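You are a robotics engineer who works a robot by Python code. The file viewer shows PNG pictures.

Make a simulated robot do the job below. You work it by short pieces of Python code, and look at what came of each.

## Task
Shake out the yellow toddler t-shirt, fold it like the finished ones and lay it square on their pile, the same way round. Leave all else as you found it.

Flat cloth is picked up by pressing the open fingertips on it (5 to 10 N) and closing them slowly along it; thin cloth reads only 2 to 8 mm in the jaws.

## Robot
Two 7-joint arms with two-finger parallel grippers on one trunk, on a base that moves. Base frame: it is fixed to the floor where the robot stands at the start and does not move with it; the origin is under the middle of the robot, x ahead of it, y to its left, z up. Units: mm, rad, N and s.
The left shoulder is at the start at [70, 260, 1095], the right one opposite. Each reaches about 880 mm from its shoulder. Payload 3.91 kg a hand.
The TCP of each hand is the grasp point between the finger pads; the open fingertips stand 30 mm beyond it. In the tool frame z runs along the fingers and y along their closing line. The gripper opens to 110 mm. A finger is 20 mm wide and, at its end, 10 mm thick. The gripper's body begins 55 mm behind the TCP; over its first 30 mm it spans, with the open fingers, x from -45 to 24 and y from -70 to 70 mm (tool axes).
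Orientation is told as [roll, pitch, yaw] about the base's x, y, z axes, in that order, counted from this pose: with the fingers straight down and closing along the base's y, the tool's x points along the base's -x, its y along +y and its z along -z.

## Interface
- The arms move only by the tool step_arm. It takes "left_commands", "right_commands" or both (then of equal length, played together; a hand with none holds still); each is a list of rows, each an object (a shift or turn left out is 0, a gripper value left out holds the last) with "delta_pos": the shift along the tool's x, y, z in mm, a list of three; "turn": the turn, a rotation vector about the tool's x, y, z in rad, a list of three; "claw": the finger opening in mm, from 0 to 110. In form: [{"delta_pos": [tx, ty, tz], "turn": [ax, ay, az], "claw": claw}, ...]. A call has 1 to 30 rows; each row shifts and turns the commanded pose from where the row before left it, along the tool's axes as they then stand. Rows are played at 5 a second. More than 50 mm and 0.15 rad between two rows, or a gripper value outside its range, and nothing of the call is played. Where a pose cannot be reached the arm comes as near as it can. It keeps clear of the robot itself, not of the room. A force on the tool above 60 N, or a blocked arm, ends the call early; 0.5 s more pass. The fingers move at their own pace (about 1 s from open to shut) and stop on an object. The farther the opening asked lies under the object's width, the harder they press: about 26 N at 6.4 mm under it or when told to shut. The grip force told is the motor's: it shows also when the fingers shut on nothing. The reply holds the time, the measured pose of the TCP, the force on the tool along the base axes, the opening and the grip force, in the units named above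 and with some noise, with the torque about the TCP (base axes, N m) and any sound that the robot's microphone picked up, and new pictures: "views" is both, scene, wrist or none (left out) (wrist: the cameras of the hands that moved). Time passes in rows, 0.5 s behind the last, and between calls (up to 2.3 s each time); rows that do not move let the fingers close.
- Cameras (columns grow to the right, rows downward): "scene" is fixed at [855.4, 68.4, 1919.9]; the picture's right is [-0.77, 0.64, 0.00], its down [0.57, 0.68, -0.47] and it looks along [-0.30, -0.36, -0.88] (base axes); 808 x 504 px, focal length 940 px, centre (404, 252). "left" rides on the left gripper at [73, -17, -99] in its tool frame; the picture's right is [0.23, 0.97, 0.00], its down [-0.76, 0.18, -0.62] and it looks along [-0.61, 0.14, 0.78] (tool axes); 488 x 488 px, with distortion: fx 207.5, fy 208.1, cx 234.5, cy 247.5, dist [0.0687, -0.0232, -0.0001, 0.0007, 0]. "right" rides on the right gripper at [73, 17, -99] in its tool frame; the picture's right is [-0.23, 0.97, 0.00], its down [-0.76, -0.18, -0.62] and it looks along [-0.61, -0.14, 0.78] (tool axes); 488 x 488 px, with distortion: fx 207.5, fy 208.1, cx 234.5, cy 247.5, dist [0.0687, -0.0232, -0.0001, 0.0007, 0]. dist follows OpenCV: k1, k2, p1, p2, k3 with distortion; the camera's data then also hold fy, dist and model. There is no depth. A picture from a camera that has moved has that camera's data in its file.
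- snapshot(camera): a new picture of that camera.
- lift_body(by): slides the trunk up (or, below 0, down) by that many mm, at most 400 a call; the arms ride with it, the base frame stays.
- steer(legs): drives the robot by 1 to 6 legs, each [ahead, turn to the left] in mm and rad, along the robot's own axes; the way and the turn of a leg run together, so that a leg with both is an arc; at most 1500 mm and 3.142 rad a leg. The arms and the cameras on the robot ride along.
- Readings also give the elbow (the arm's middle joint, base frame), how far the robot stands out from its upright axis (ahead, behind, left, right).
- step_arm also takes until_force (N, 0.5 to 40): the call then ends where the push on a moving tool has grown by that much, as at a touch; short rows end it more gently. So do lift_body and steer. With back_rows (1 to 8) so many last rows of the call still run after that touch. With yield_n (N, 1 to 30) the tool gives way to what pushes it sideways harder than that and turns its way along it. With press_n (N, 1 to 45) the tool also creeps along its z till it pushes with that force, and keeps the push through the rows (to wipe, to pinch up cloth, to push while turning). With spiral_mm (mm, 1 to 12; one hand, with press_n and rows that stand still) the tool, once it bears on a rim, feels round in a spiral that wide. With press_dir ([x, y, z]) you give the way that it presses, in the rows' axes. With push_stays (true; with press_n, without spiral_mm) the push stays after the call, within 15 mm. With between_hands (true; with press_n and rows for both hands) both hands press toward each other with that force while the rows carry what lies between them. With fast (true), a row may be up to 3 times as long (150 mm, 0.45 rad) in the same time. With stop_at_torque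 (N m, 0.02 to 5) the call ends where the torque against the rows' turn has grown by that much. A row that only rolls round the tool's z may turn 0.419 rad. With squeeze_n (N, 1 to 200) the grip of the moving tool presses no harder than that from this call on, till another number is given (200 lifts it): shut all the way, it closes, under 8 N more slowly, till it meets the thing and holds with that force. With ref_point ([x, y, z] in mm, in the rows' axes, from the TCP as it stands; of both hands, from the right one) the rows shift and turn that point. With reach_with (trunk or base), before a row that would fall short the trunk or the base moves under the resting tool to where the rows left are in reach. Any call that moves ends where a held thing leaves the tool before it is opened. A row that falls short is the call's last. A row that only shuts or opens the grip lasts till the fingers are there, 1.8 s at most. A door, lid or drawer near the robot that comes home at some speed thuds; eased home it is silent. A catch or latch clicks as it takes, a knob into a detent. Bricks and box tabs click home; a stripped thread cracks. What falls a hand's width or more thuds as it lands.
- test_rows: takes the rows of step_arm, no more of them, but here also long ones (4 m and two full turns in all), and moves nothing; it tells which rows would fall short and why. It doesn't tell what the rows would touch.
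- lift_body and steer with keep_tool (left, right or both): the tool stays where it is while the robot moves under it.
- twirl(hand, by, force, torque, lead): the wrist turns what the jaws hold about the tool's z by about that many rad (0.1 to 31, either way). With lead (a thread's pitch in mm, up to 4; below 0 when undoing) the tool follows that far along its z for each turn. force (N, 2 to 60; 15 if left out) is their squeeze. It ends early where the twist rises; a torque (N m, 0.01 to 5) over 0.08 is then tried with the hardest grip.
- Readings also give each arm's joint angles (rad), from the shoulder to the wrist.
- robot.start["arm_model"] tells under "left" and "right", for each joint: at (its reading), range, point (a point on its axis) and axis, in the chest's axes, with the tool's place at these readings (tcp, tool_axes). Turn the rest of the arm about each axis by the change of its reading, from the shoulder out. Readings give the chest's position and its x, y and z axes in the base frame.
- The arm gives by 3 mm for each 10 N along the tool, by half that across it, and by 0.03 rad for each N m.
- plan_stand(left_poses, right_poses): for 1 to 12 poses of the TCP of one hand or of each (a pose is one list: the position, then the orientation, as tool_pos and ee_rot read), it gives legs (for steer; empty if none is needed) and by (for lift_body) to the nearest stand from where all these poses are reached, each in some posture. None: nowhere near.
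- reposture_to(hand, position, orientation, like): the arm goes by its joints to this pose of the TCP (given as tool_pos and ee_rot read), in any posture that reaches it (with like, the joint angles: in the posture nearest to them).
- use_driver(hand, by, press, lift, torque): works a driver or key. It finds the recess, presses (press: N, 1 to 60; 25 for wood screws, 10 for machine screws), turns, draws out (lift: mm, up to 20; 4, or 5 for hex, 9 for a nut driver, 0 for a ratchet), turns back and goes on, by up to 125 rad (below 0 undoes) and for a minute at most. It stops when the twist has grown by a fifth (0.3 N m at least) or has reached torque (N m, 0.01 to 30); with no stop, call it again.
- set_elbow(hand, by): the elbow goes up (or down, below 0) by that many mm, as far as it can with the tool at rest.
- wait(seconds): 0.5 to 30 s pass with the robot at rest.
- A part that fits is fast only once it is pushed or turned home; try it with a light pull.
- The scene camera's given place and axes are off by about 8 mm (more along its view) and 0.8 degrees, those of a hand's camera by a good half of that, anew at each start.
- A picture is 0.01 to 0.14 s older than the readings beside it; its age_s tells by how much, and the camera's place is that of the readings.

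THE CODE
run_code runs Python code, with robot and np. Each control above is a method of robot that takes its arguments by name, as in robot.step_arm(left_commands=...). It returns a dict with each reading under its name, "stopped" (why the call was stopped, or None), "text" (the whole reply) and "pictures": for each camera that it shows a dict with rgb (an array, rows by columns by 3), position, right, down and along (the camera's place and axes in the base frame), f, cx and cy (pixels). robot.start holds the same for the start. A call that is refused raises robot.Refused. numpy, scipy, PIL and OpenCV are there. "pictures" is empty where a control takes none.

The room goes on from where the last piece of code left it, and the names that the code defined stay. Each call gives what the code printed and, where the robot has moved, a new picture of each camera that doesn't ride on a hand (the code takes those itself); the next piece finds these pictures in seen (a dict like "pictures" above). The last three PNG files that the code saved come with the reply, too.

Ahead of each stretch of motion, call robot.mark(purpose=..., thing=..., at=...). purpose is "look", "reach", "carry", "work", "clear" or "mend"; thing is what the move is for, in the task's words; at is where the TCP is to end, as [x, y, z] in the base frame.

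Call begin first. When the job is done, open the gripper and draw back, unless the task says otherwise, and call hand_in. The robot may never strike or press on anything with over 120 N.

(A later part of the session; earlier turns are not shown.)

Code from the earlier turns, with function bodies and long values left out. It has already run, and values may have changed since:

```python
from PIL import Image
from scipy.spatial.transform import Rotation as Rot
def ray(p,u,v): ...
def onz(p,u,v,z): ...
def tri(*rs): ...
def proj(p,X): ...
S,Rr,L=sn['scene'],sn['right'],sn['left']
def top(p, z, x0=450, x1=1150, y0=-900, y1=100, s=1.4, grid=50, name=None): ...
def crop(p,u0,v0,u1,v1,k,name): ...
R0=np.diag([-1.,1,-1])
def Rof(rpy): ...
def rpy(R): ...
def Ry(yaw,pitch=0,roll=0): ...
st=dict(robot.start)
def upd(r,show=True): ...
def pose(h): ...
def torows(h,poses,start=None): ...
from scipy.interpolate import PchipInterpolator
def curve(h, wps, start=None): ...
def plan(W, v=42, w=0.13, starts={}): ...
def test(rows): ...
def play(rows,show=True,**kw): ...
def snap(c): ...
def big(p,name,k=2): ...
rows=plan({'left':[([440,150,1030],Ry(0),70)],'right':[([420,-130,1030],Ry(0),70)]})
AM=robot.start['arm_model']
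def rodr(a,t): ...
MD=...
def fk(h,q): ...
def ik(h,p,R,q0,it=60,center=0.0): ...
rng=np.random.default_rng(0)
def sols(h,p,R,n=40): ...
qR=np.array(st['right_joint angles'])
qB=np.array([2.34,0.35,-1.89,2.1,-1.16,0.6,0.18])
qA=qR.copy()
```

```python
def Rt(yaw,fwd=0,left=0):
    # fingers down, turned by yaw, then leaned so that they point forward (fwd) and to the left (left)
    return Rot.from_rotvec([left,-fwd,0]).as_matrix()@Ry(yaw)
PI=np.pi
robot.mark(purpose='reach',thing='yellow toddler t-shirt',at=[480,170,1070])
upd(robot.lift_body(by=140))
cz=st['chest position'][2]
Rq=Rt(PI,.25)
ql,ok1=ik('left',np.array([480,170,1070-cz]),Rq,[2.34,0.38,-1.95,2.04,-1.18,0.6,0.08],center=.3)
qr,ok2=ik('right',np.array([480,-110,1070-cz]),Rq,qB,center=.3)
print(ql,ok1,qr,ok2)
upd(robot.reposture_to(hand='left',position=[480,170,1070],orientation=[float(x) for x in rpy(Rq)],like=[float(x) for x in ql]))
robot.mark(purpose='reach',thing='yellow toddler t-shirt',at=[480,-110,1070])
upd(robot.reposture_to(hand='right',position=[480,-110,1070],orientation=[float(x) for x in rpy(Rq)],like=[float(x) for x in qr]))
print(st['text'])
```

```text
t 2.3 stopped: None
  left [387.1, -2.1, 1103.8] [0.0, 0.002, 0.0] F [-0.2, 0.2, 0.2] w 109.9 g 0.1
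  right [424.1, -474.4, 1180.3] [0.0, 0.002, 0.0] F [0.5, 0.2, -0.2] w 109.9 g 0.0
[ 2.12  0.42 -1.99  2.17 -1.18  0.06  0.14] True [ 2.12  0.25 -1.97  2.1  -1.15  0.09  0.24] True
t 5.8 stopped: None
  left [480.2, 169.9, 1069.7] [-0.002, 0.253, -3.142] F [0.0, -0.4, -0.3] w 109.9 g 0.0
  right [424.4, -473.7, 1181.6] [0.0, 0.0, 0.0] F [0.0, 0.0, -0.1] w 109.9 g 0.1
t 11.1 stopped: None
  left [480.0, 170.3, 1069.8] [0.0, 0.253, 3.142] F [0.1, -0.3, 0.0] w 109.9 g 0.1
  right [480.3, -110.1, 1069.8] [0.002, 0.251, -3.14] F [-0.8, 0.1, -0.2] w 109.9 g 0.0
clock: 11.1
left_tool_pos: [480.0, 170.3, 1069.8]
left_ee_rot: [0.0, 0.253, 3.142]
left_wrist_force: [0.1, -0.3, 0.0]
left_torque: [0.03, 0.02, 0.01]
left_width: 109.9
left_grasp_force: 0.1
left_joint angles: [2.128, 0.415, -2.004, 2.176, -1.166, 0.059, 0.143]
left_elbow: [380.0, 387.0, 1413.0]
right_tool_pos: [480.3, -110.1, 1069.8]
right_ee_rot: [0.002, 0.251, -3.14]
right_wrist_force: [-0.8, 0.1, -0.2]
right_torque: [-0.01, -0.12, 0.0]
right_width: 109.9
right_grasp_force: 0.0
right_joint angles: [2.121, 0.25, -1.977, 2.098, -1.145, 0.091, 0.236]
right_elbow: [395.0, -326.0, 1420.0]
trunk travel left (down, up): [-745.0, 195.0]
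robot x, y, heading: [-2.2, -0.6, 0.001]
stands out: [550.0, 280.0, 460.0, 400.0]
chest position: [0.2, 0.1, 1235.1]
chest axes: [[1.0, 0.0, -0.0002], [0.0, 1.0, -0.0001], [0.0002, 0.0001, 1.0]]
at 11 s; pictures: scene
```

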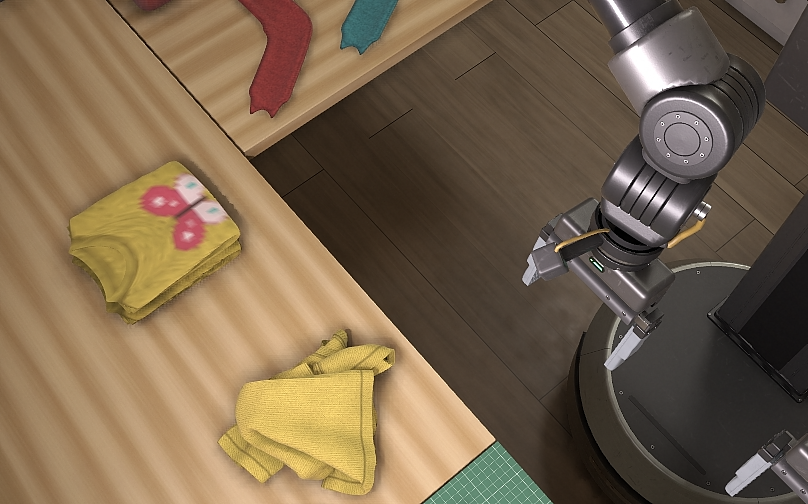

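```python
S1=seen['scene'];L1=snap('left');R1=snap('right')
big(L1,'l.png');big(R1,'r.png')
for uv in[(730,0),(806,50)]: print([onz(S1,*uv,z).round() for z in(0,100,300)])
```

```text
[array([-958., -739.,    0.]), array([-864., -697.,  100.]), array([-675., -612.,  300.])]
[array([-979., -498.,    0.]), array([-883., -468.,  100.]), array([-692., -409.,  300.])]
at 11 s; pictures: l.png, r.png
```

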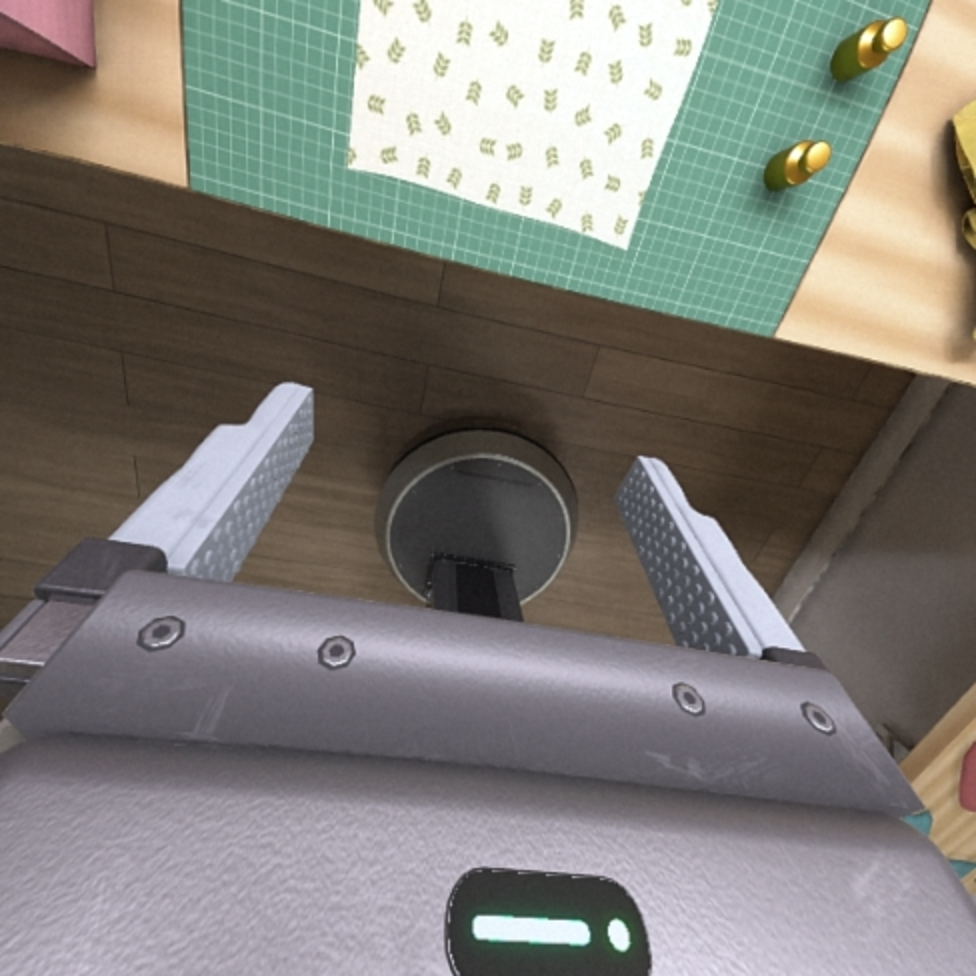

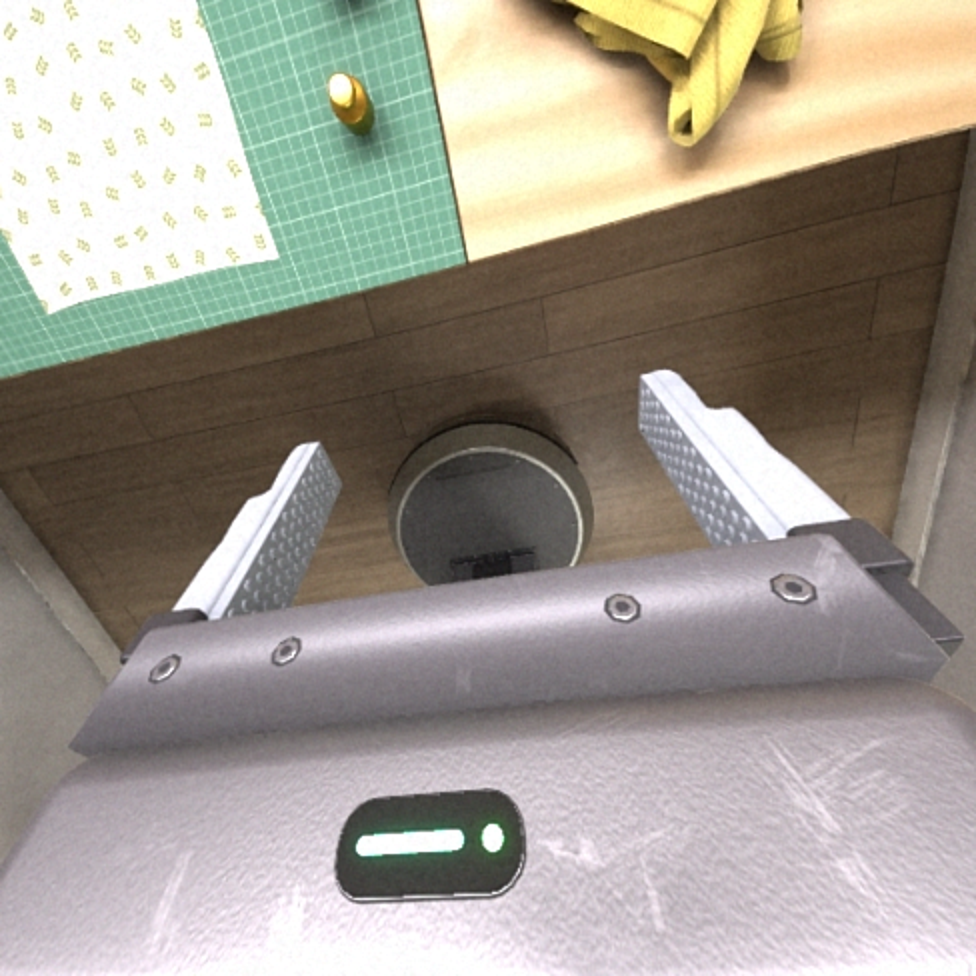

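```python
robot.mark(purpose='reach',thing='yellow toddler t-shirt',at=[740,-450,1070])
upd(robot.steer(legs=[[0,-0.915],[429,0],[0,0.914]]))
print(st['robot x, y, heading'],st['chest position'])
S2=snap('scene');L2=snap('left');R2=snap('right')
big(L2,'l.png');big(R2,'r.png')
```

```text
t 18.6 stopped: None
  left [741.7, -187.2, 1069.8] [-0.002, 0.253, 3.119] F [0.0, -0.2, 0.1] w 109.9 g 0.0
  right [735.6, -466.8, 1069.6] [0.0, 0.25, 3.121] F [-1.0, 0.0, 0.1] w 109.9 g 0.0
[257.7, -342.1, -0.024] [258.1, -346.5, 1235.1]
at 19 s; pictures: scene, l.png, r.png
```

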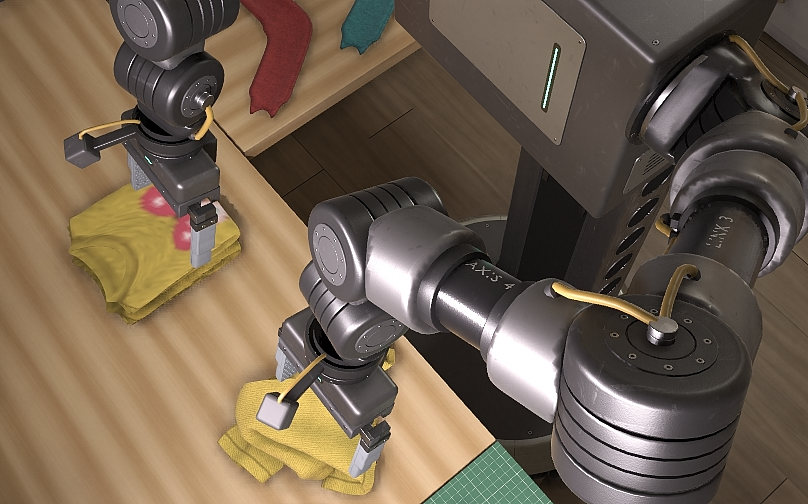

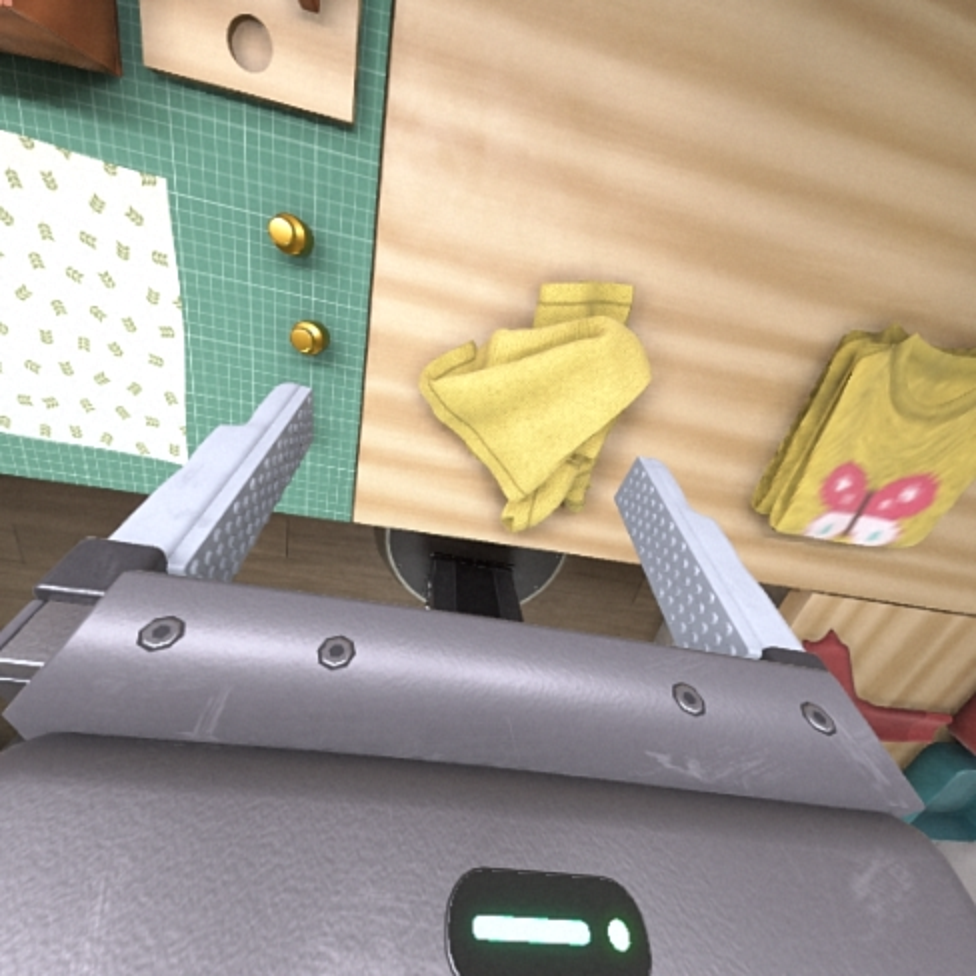

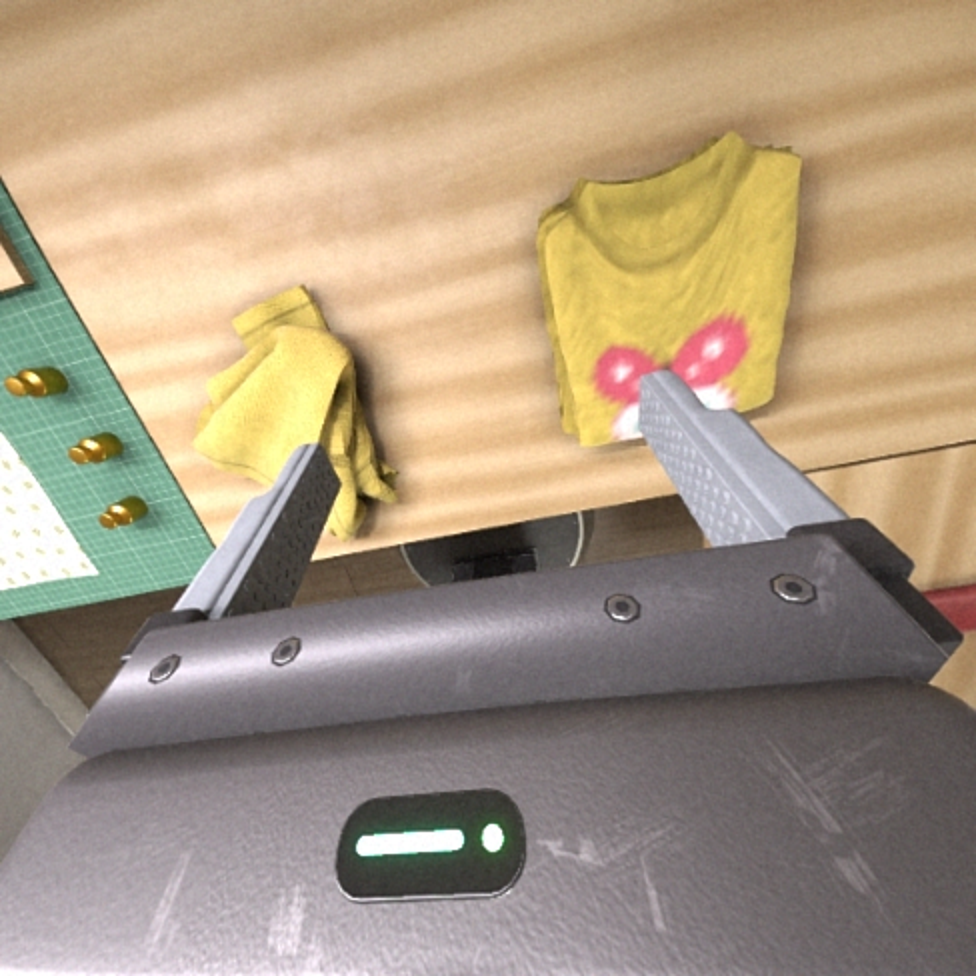

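```python
def avg(c,n=6):
    ps=[snap(c) for i in range(n)]; p=dict(ps[-1]); p['rgb']=np.mean([q['rgb'].astype(float) for q in ps],0).round().astype(np.uint8)
    for k in('position','right','down','along'): p[k]=np.mean([q[k] for q in ps],0)
    return p
L2=avg('left');R2=avg('right'); print(robot.snapshot(camera='left')['text'])
crop(L2,200,130,340,270,7,'a.png');crop(R2,80,135,220,275,7,'b.png');crop(R1,260,0,420,90,7,'c.png')
```

```text
taken
at 19 s; pictures: a.png, b.png, c.png
```

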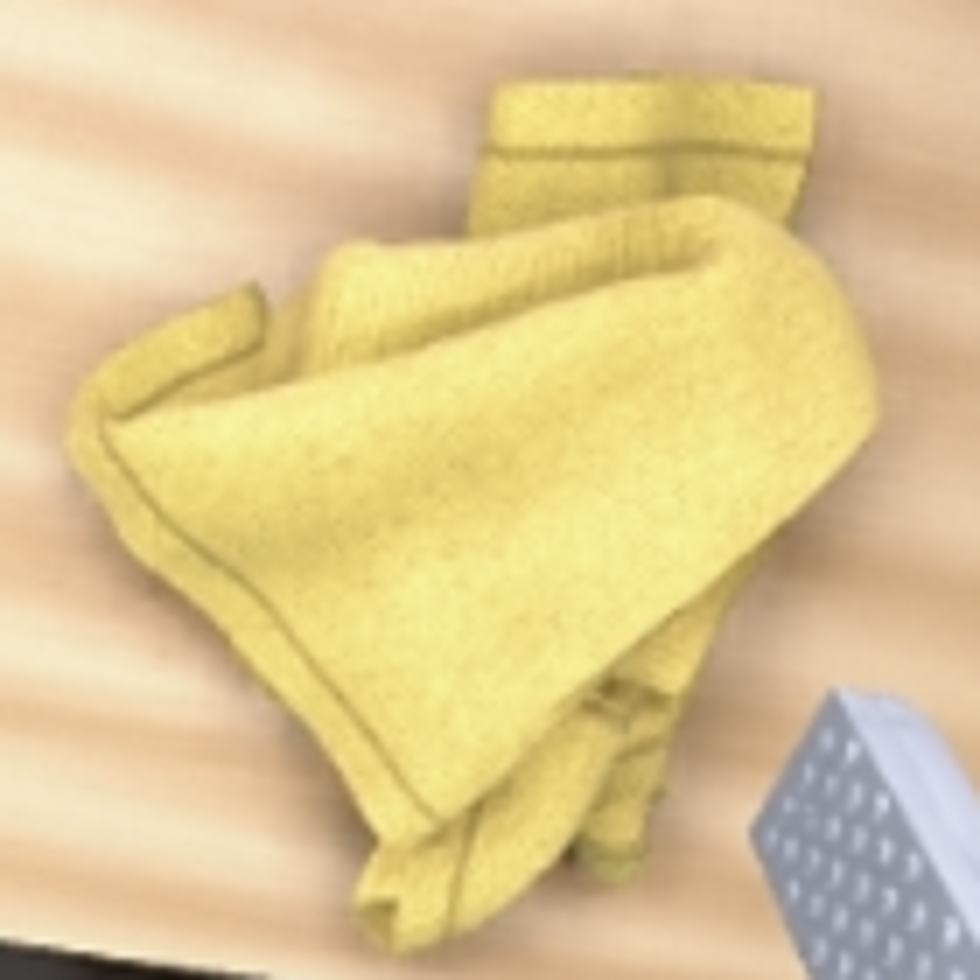

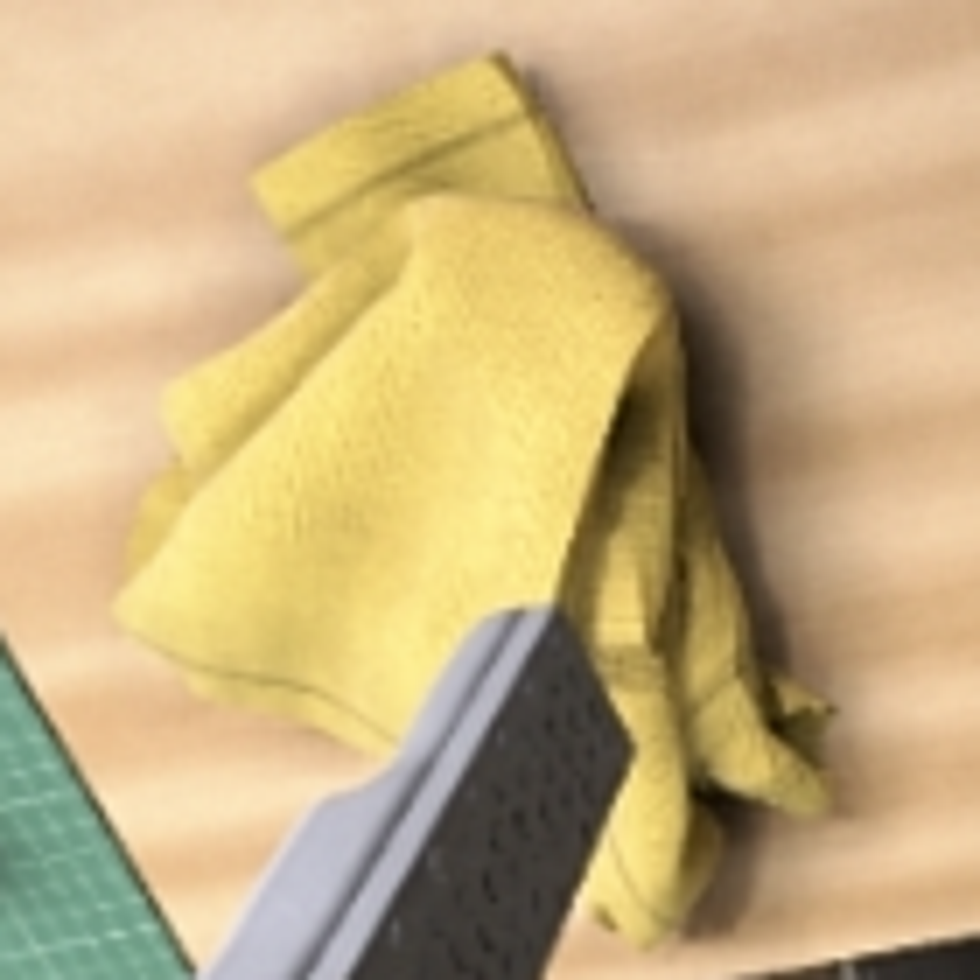

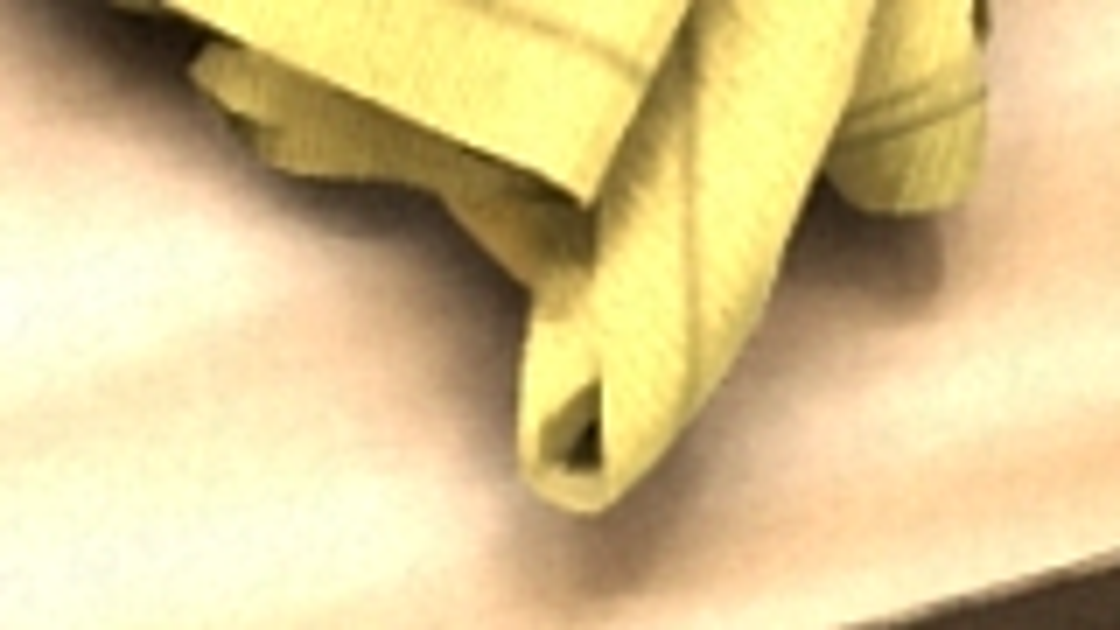

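```python
crop(L2,360,150,488,300,7,'a.png');crop(R2,255,55,415,245,6,'b.png');crop(Rr,150,215,260,305,9,'c.png')
```

```text
at 19 s; pictures: a.png, b.png, c.png
```

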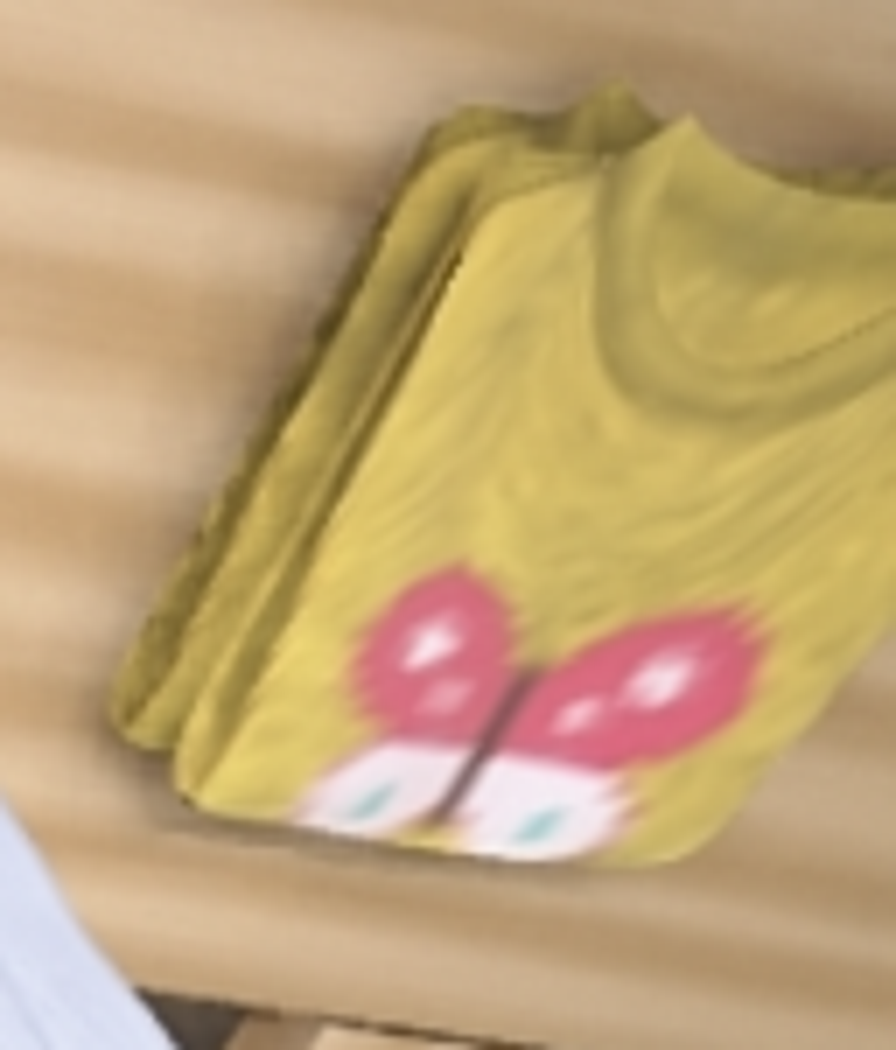

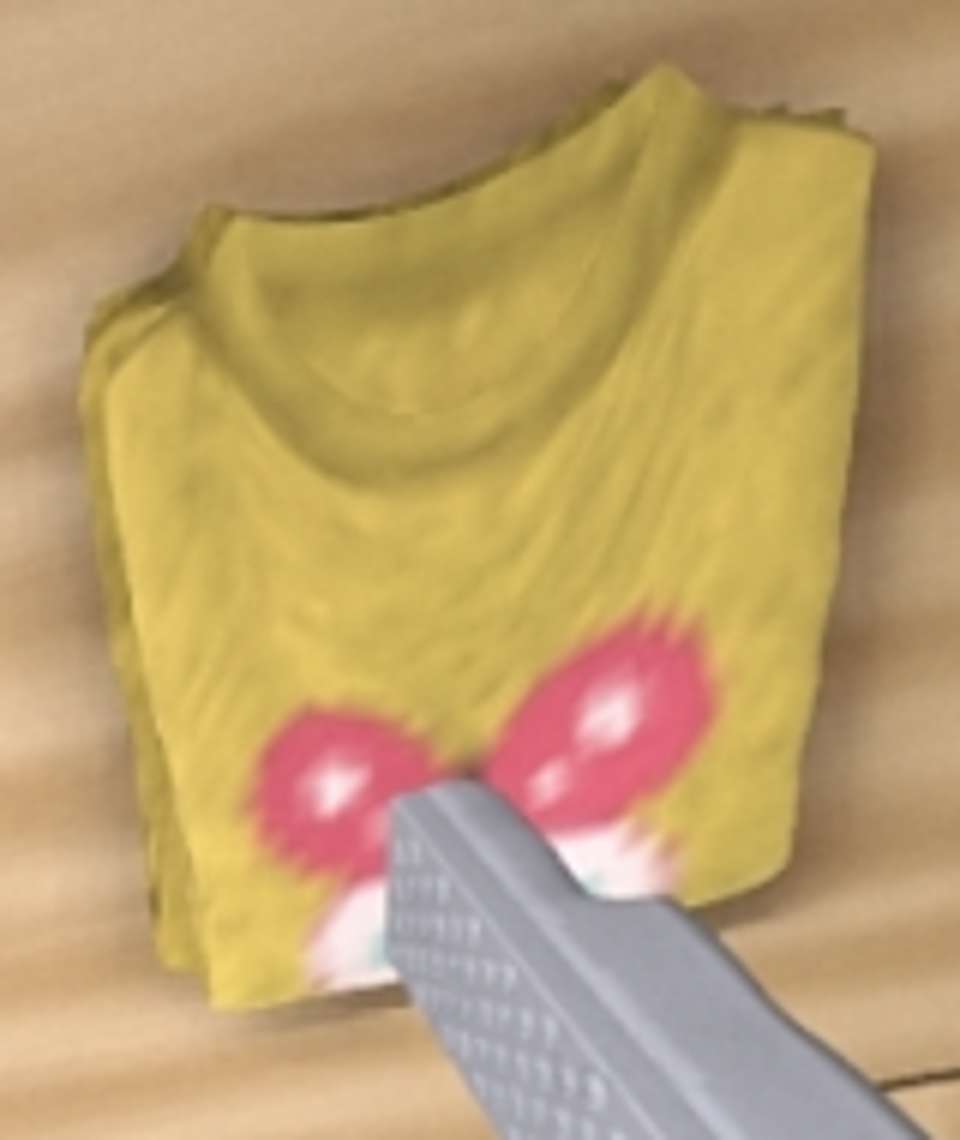

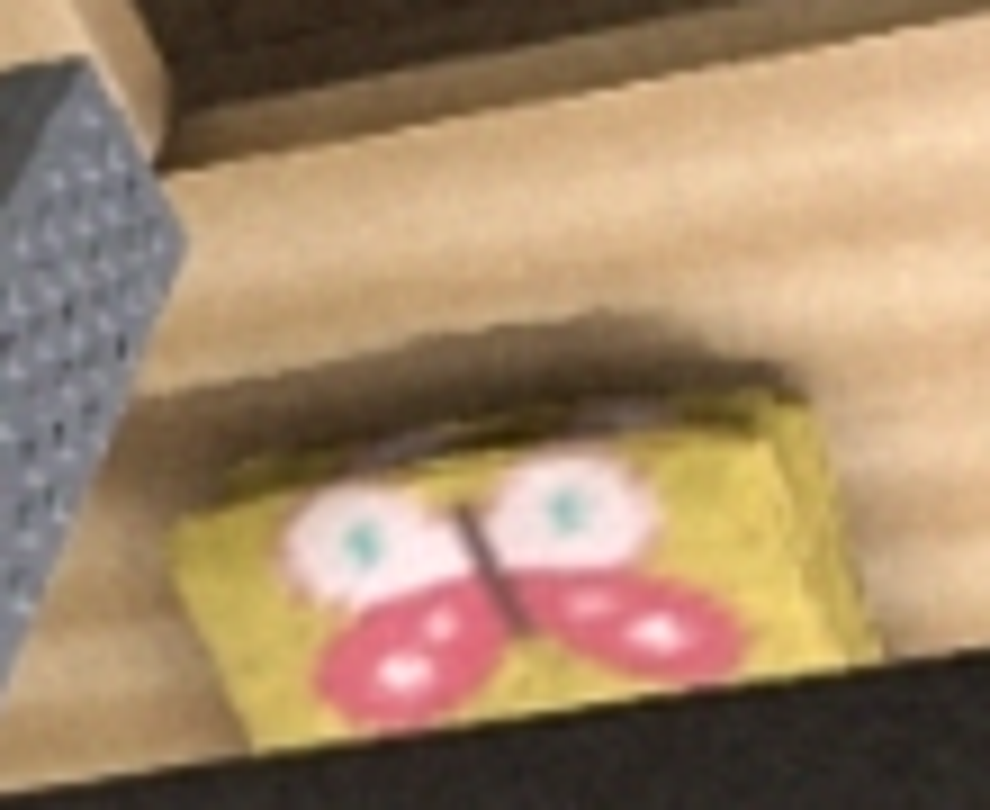

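```python
from scipy.optimize import least_squares
def cp(u0,v0,k): return lambda x,y:(u0+(x+.5)/k-.5,v0+(y+.5)/k-.5)
Sb=cp(200,315,5);Sa=cp(50,145,5);La=cp(200,130,7);Ra=cp(80,135,7);R1c=cp(260,0,7);Lp=cp(360,150,7);Rp=cp(255,55,6);R0p=cp(150,215,9);h2=cp(0,0,2)
V={'S':(S,'scene'),'L0':(L,'left'),'R0':(Rr,'right'),'L1':(L1,'left'),'R1':(R1,'right'),'L2':(L2,'left'),'R2':(R2,'right')}
OB={
'A':{'S':Sb(866,277),'L2':La(395,850),'R1':R1c(588,203)},
'Ast':{'S':Sb(803,276),'L2':La(438,822),'R1':R1c(645,80)},
'B':{'S':Sb(607,858),'L2':La(257,282)},
'kink':{'S':Sb(812,840),'L2':La(105,420)},
'sl1':{'S':Sb(87,637),'L2':La(818,88),'R2':Ra(500,52)},
'sl2':{'S':Sb(313,843),'L2':La(497,83),'R2':Ra(250,180)},
'mat':{'S':h2(991,881),'L2':h2(354,521),'R1':h2(467,262),'L1':h2(776,336),'L0':h2(313,496),'R0':h2(945,346)},
'spotL':{'S':Sa(688,454),'L2':Lp(432,643),'R2':Rp(333,787),'R0':R0p(655,632)},
'spotR':{'S':Sa(543,285),'L2':Lp(662,680),'R2':Rp(608,715),'R0':R0p(402,672)},
'spotR2':{'S':Sa(618,293),'L2':Lp(578,714),'R2':Rp(547,785),'R0':R0p(441,626)},
'gL':{'S':Sa(815,327),'L2':Lp(372,802),'R0':R0p(566,512)},
'gR':{'S':Sa(706,200),'L2':Lp(540,825),'R0':R0p(364,545)},
'colL':{'S':Sa(283,780),'L2':Lp(690,115),'R2':Rp(235,215)},
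'colR':{'S':Sa(95,540),'R2':Rp(665,62)},
'shR':{'S':Sa(102,372),'R2':Rp(875,148)},
'sock':{'S':h2(544,236),'R0':h2(284,418),'L2':h2(833,630)},
'bot1':{'L1':h2(817,153),'R1':h2(343,87),'R2':h2(107,520)},
'bot2':{'L1':h2(891,33),'L2':h2(305,340),'R2':h2(78,456)},
'bot3':{'L2':h2(283,232),'R2':h2(15,385)},
'paper':{'L1':h2(628,249),'R1':h2(278,260),'L2':h2(188,463),'R2':h2(99,574)},
'paper2':{'L1':h2(348,168),'R1':h2(47,313)},
}
def corr(p,c):
    B=np.array([p['right'],p['down'],p['along']]).T; B=Rot.from_matrix(B).as_matrix()
    q=dict(p); q['position']=np.array(p['position'])+B@c[:3]; B=B@Rot.from_rotvec(c[3:]).as_matrix()
    q['right'],q['down'],q['along']=B.T; return q
names=list(OB); cams=['scene','left','right']
X0=np.array([tri(*[ray(V[v][0],*uv) for v,uv in OB[n].items()])[0] for n in names])
sig={'scene':np.array([6,6,10,.01,.01,.01]),'left':np.array([3,3,4,.006,.006,.006]),'right':np.array([3,3,4,.006,.006,.006])}
def res(x):
    c={k:x[6*i:6*i+6] for i,k in enumerate(cams)}; X=x[18:].reshape(-1,3)
    VV={v:corr(p,c[k]) for v,(p,k) in V.items()}; r=[]
    for n,P in zip(names,X):
        for v,uv in OB[n].items(): r+=list((np.array(proj(VV[v],P),float)-uv)/.6)
    for k in cams: r+=list(c[k]/sig[k])
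    return np.array(r)
sol=least_squares(res,np.r_[np.zeros(18),X0.ravel()],loss='soft_l1',x_scale=np.r_[np.tile([1,1,1,.002,.002,.002],3),np.ones(X0.size)])
CC={k:sol.x[6*i:6*i+6] for i,k in enumerate(cams)}
for k in cams: print(k,CC[k][:3],CC[k][3:]*57.3)
r=res(sol.x);i=0
for n,P,P0 in zip(names,sol.x[18:].reshape(-1,3),X0):
    m=2*len(OB[n]); print(n,P.round(1),P0.round(),(r[i:i+m]*.6).round(1)); i+=m
```

```text
scene [  1.46  -0.08 -12.1 ] [-0.77 -0.3  -0.47]
left [-0.52 -3.9  -0.06] [-0.2  -0.66 -0.07]
right [-1.79 -0.24 -1.45] [-0.17 -0.19 -0.46]
A [ 634.4 -262.7  823.1] [ 629. -268.  828.] [-0.  -0.1  0.8  0.2 -0.6 -0.1]
Ast [ 646.8 -271.1  826.7] [ 641. -276.  833.] [ 0.4  0.1  0.8 -0.1 -0.1 -0.1]
B [ 767.7 -197.5  783.7] [ 764. -197.  847.] [ 0.1 -0.1  0.1 -0.2]
kink [ 729.2 -165.   804.3] [ 725. -171.  831.] [-0.1  0.2  0.   0.4]
sl1 [ 835.1 -322.1  786.8] [ 829. -329.  797.] [-0.1 -0.1 -0.2  0.1 -0.  -0.1]
sl2 [ 821.7 -245.5  785.1] [ 816. -254.  793.] [-0.5  0.2 -0.1  0.1  0.   0.6]
mat [ 564.4 -106.9  779.2] [ 562. -111.  787.] [ 0.1 -0.3 -0.4 -0.2  0.4 -0.4 -1.5 -0.3 -0.6 -0.   0.2  0. ]
spotL [ 707.5 -571.8  816.3] [ 702. -573.  824.] [ 0.2  0.   0.1 -0.3  0.3  0.1  0.3 -0. ]
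spotR [ 709.  -641.8  815.5] [ 703. -642.  823.] [ 0.2 -0.2  0.1 -0.6  0.2  0.1  0.3 -0.1]
spotR2 [ 694.5 -626.8  814.7] [ 689. -627.  822.] [ 0.3 -0.   0.3 -0.2  0.  -0.   0.  -0.1]
gL [ 659.2 -582.2  817.2] [ 652. -582.  827.] [ 0.3  0.   0.3 -0.2 -0.1 -0. ]
gR [ 660.  -635.2  816.5] [ 652. -634.  827.] [ 0.1  0.1  0.1  0.  -0.1 -0. ]
colL [ 841.8 -560.4  811.4] [ 834. -560.  828.] [ 0.1  0.2  0.2 -0.2  0.2  0.2]
colR [ 844.4 -652.6  812.8] [ 829. -621.  885.] [-0.2 -0.1 -0.1  0.1]
shR [ 816.9 -696.4  812.8] [ 804. -634.  924.] [-0.2 -0.1 -0.1  0.1]
sock [ 499.1 -677.7  784.1] [ 501. -683.  795.] [ -0.8   0.2  -0.1   0.  -13.8   3.9]
bot1 [675.2 -47.7 815.7] [676. -54. 815.] [ 0.2  0.4 -0.4 -0.   0.1 -0.4]
bot2 [743.3 -62.1 816.4] [744. -68. 817.] [ 0.2  1.1 -0.4 -0.4 -0.1 -0.3]
bot3 [813.2 -45.7 815.3] [814. -48. 809.] [ 0.1 -0.4  0.1  0.6]
paper [600.2  51.3 779.9] [601.  45. 778.] [-1.4 -0.   0.2 -0.9  0.8  0.8 -1.   0.1]
paper2 [602.3 279.6 778.9] [603. 276. 773.] [ 0.1 -0.2  0.1  0.2]
at 19 s; pictures: none, as the robot has not moved
```

```python
TZ=779
def cal(p,c): return corr(p,CC[c])
def shot(c,n=4): return cal(avg(c,n),c)
Sc,L2c,R2c,R1cc=cal(S,'scene'),cal(L2,'left'),cal(R2,'right'),cal(R1,'right')
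def tochest(p,R):
    A=np.array(st['chest axes']).T; return A.T@(np.array(p,float)-st['chest position']),A.T@R
def IK(h,p,R,q0=None,center=.15):
    return ik(h,*tochest(p,R),q0 if q0 is not None else st[h+'_joint angles'],it=80,center=center)
def Rgrip(az,t,side):
    # fingers lean by t from straight down toward azimuth az; they close in that upright plane; side=+1: camera on the right of az, -1: on the left
    z=np.array([np.sin(t)*np.cos(az),np.sin(t)*np.sin(az),-np.cos(t)]); x=side*np.array([np.sin(az),-np.cos(az),0])
    return np.array([x,np.cross(z,x),z]).T
d2r=PI/180
for az in(-40,-25,-10):
    for t in(30,45,60):
        R=Rgrip(az*d2r,t*d2r,1); c=np.array([660,-258,822])-30*R[:,2]
        q,ok=IK('right',c,R); print(az,t,ok,q,fk('right',q)[2][3].round())
R=Rgrip(225*d2r,0,-1);print(rpy(R),IK('left',[755,-195,810],R))
top(L2c,790,x0=580,x1=860,y0=-380,y1=-110,s=3.5,grid=20,name='a.png');top(Sc,790,x0=580,x1=860,y0=-380,y1=-110,s=3.5,grid=20,name='b.png')
```

```text
-40 30 False [ 1.48 -0.37 -2.    1.58 -1.44 -0.33  2.66] [409. -96. -46.]
-40 45 False [ 1.47 -0.37 -2.09  1.58 -1.44 -0.45  2.66] [409. -97. -51.]
-40 60 False [ 1.4  -0.37 -2.09  1.37 -1.44 -0.46  2.44] [405. -97. -74.]
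-25 30 False [ 1.45 -0.37 -2.    1.63 -1.44 -0.46  2.46] [408. -96. -53.]
-25 45 False [ 1.41 -0.37 -2.09  1.61 -1.44 -0.64  2.45] [406. -97. -70.]
-25 60 False [ 0.85 -0.22 -1.96  1.5   0.16 -1.98  0.45] [ 334. -149. -249.]
-10 30 False [ 1.44 -0.37 -2.01  1.68 -1.44 -0.57  2.27] [407. -96. -59.]
-10 45 False [ 1.37 -0.37 -2.1   1.66 -1.44 -0.82  2.27] [403. -98. -84.]
-10 60 False [ 0.84 -0.16 -1.89  1.67 -0.24 -1.98  0.62] [ 338. -171. -253.]
[0.   0.   2.36] (array([ 1.43,  0.35, -1.95,  1.65, -1.15, -0.16, -1.05]), True)
at 19 s; pictures: a.png, b.png
```

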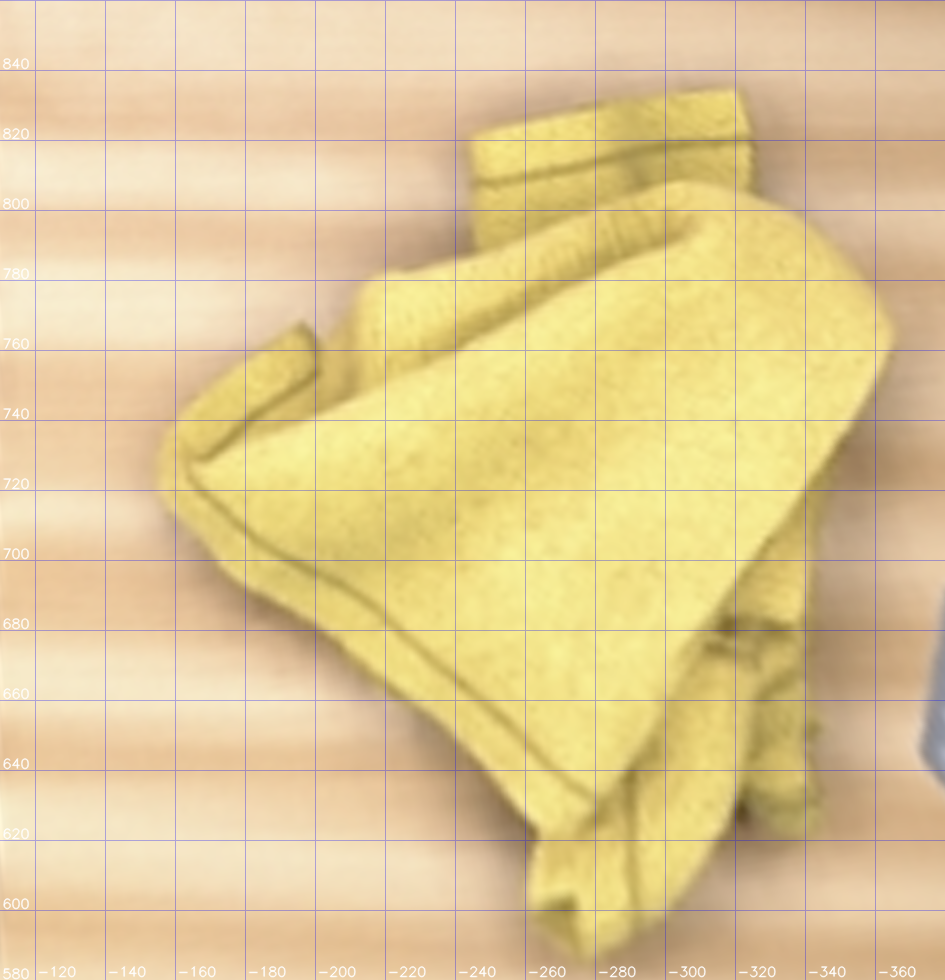

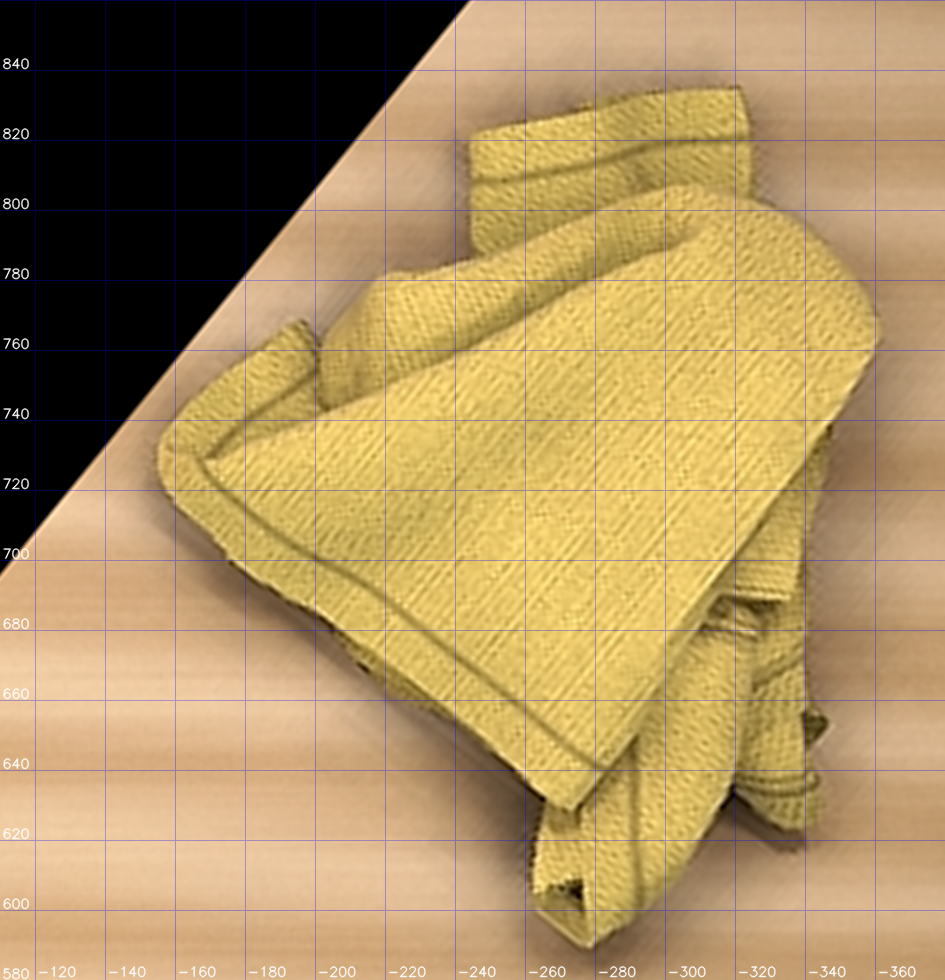

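```python
def IKb(h,p,R,base,q0=None,center=.15):
    A=Rot.from_euler('z',base[2]).as_matrix(); c=np.array([base[0],base[1],base[3]])
    return ik(h,A.T@(np.array(p,float)-c),A.T@R,q0 if q0 is not None else st[h+'_joint angles'],it=80,center=center)
def marg(h,q): return min((q-MD[h]['rg'][:,0]).min(),(MD[h]['rg'][:,1]-q).min())
for hd in(-.024,.25,.5,.75):
    b=(258,-345,hd,1235); print('heading',hd)
    for az in(-40,-20,0,15):
        for t in(35,50):
            R=Rgrip(az*d2r,t*d2r,1); c=np.array([660,-254,822])-30*R[:,2]
            q,ok=IKb('right',c,R,b)
            if ok: print('  R at A',az,t,q,round(marg('right',q),2))
    R=Rgrip(225*d2r,0,-1); q,ok=IKb('left',[755,-195,810],R,b);print('  L at B',ok,q)
    q,ok=IKb('right',[755,-195,810],R,b);print('  R at B',ok,q)
    for s in(1,-1):
        R=Rgrip(-40*d2r,55*d2r,s); c=np.array([660,-258,822])-30*R[:,2]; q,ok=IKb('left',c,R,b);print('  L at A',s,ok,q)
for z in(780,790,800,810,820,830):
    P=onz(L2c,*La(257,282),z); u,v=proj(R2c,P); print(z,P.round(),(u-80+.5)*7,(v-135+.5)*7)
```

```text
heading -0.024
  L at B True [ 1.43  0.35 -1.95  1.65 -1.15 -0.16 -1.05]
  R at B False [ 1.28 -0.37 -1.79  0.87 -1.32 -0.1   0.44]
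  L at A 1 False [ 1.34  0.05 -2.54  2.3  -1.44 -1.78 -1.12]
  L at A -1 True [ 0.19  0.74 -1.14  2.29  0.19 -0.87 -1.03]
heading 0.25
  L at B True [ 1.42 -0.02 -1.95  1.28 -1.17 -0.04 -1.29]
  R at B True [ 1.4  -0.14 -1.93  1.13 -1.2  -0.02  0.77]
  L at A 1 False [ 1.47 -0.37 -2.54  2.22 -1.44 -1.54 -1.01]
  L at A -1 True [ 0.62  0.57 -1.47  2.13 -0.06 -0.82 -0.71]
heading 0.5
  L at B False [ 1.21 -0.37 -1.5   0.66 -1.41 -0.36 -1.86]
  R at B True [ 1.43  0.21 -1.95  1.51 -1.16 -0.11  1.02]
  L at A 1 False [ 1.52 -0.08 -2.54  1.95  0.3  -0.75 -2.97]
  L at A -1 True [ 0.75  0.35 -1.52  1.95 -0.29 -0.7  -0.59]
heading 0.75
  L at B False [ 1.21 -0.37 -1.82  0.92 -1.29 -0.07 -1.79]
  R at B True [ 1.42  0.55 -1.94  1.8  -1.16 -0.23  1.19]
  L at A 1 False [ 1.52 -0.28 -2.54  1.77  0.31 -0.54 -2.97]
  L at A -1 True [ 0.8   0.11 -1.55  1.76 -0.44 -0.56 -0.59]
780 [ 767. -198.  780.] 200.90307226957532 432.42187659032084
790 [ 768. -197.  790.] 174.9899935434692 437.71182920117326
800 [ 768. -196.  800.] 147.82236391969076 443.2517014974485
810 [ 769. -196.  810.] 119.30774686090243 449.0605349341428
820 [ 770. -195.  820.] 89.34479623713449 455.1594096871074
830 [ 770. -194.  830.] 57.82226082127309 461.57172406884746
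at 19 s; pictures: none, as the robot has not moved
```

```python
robot.mark(purpose='reach',thing='yellow toddler t-shirt',at=[600,-212,878])
upd(robot.steer(legs=[[0,0.33]]))
print(st['robot x, y, heading'])
RA=Rgrip(-37*d2r,55*d2r,-1); cA=np.array([662,-259,824.])
RB=Rgrip(225*d2r,0,-1)
preA=cA-95*RA[:,2]
rows=plan({'left':[(preA,RA,46)],'right':[([760,-200,935],RB,40)]})
print(preA); r=test(rows)
```

```text
t 20.4 stopped: None
  left [663.5, -37.0, 1069.5] [0.0, 0.253, -2.833] F [-0.1, -0.2, 0.0] w 109.9 g 0.1
  right [748.4, -303.7, 1070.0] [0.0, 0.25, -2.831] F [-1.2, -0.2, -0.5] w 109.9 g 0.1
[257.1, -344.7, 0.305]
[ 599.85 -212.17  878.49]
9 rows; every row is in reach
at 20 s; pictures: scene
```

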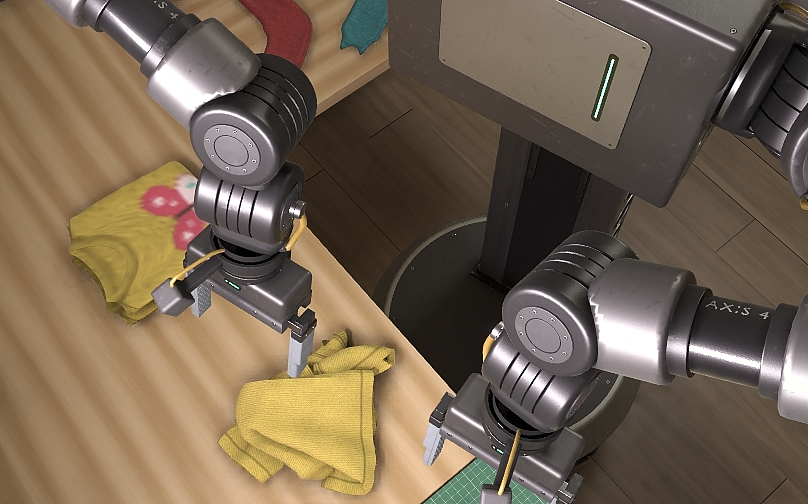

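```python
rows=plan({'left':[(preA,RA,46)],'right':[([785,-215,950],RB,40)]})
play(rows); print(st['left_elbow'],st['left_joint angles'],st['right_joint angles'])
L3=shot('left');R3=shot('right')
big(L3,'l.png');big(R3,'r.png')
```

```text
t 22.8 stopped: None
  left [600.4, -212.2, 878.3] [0.955, -0.003, -2.213] F [0.7, 0.8, -0.7] w 46.4 g 0.2
  right [785.7, -216.1, 949.8] [0.005, 0.003, 2.354] F [0.1, -0.4, 0.1] w 40.2 g 0.0
  > left joints allow a turn about the tool's z of: [2.269, -3.665]
  > right joints allow a turn about the tool's z of: [2.094, -4.189]
[400.0, 182.0, 1004.0] [0.785, 0.634, -1.693, 2.311, 0.08, -0.944, -0.651] [1.766, 0.016, -1.998, 1.447, -1.176, 0.246, 0.962]
at 23 s; pictures: scene, l.png, r.png
```

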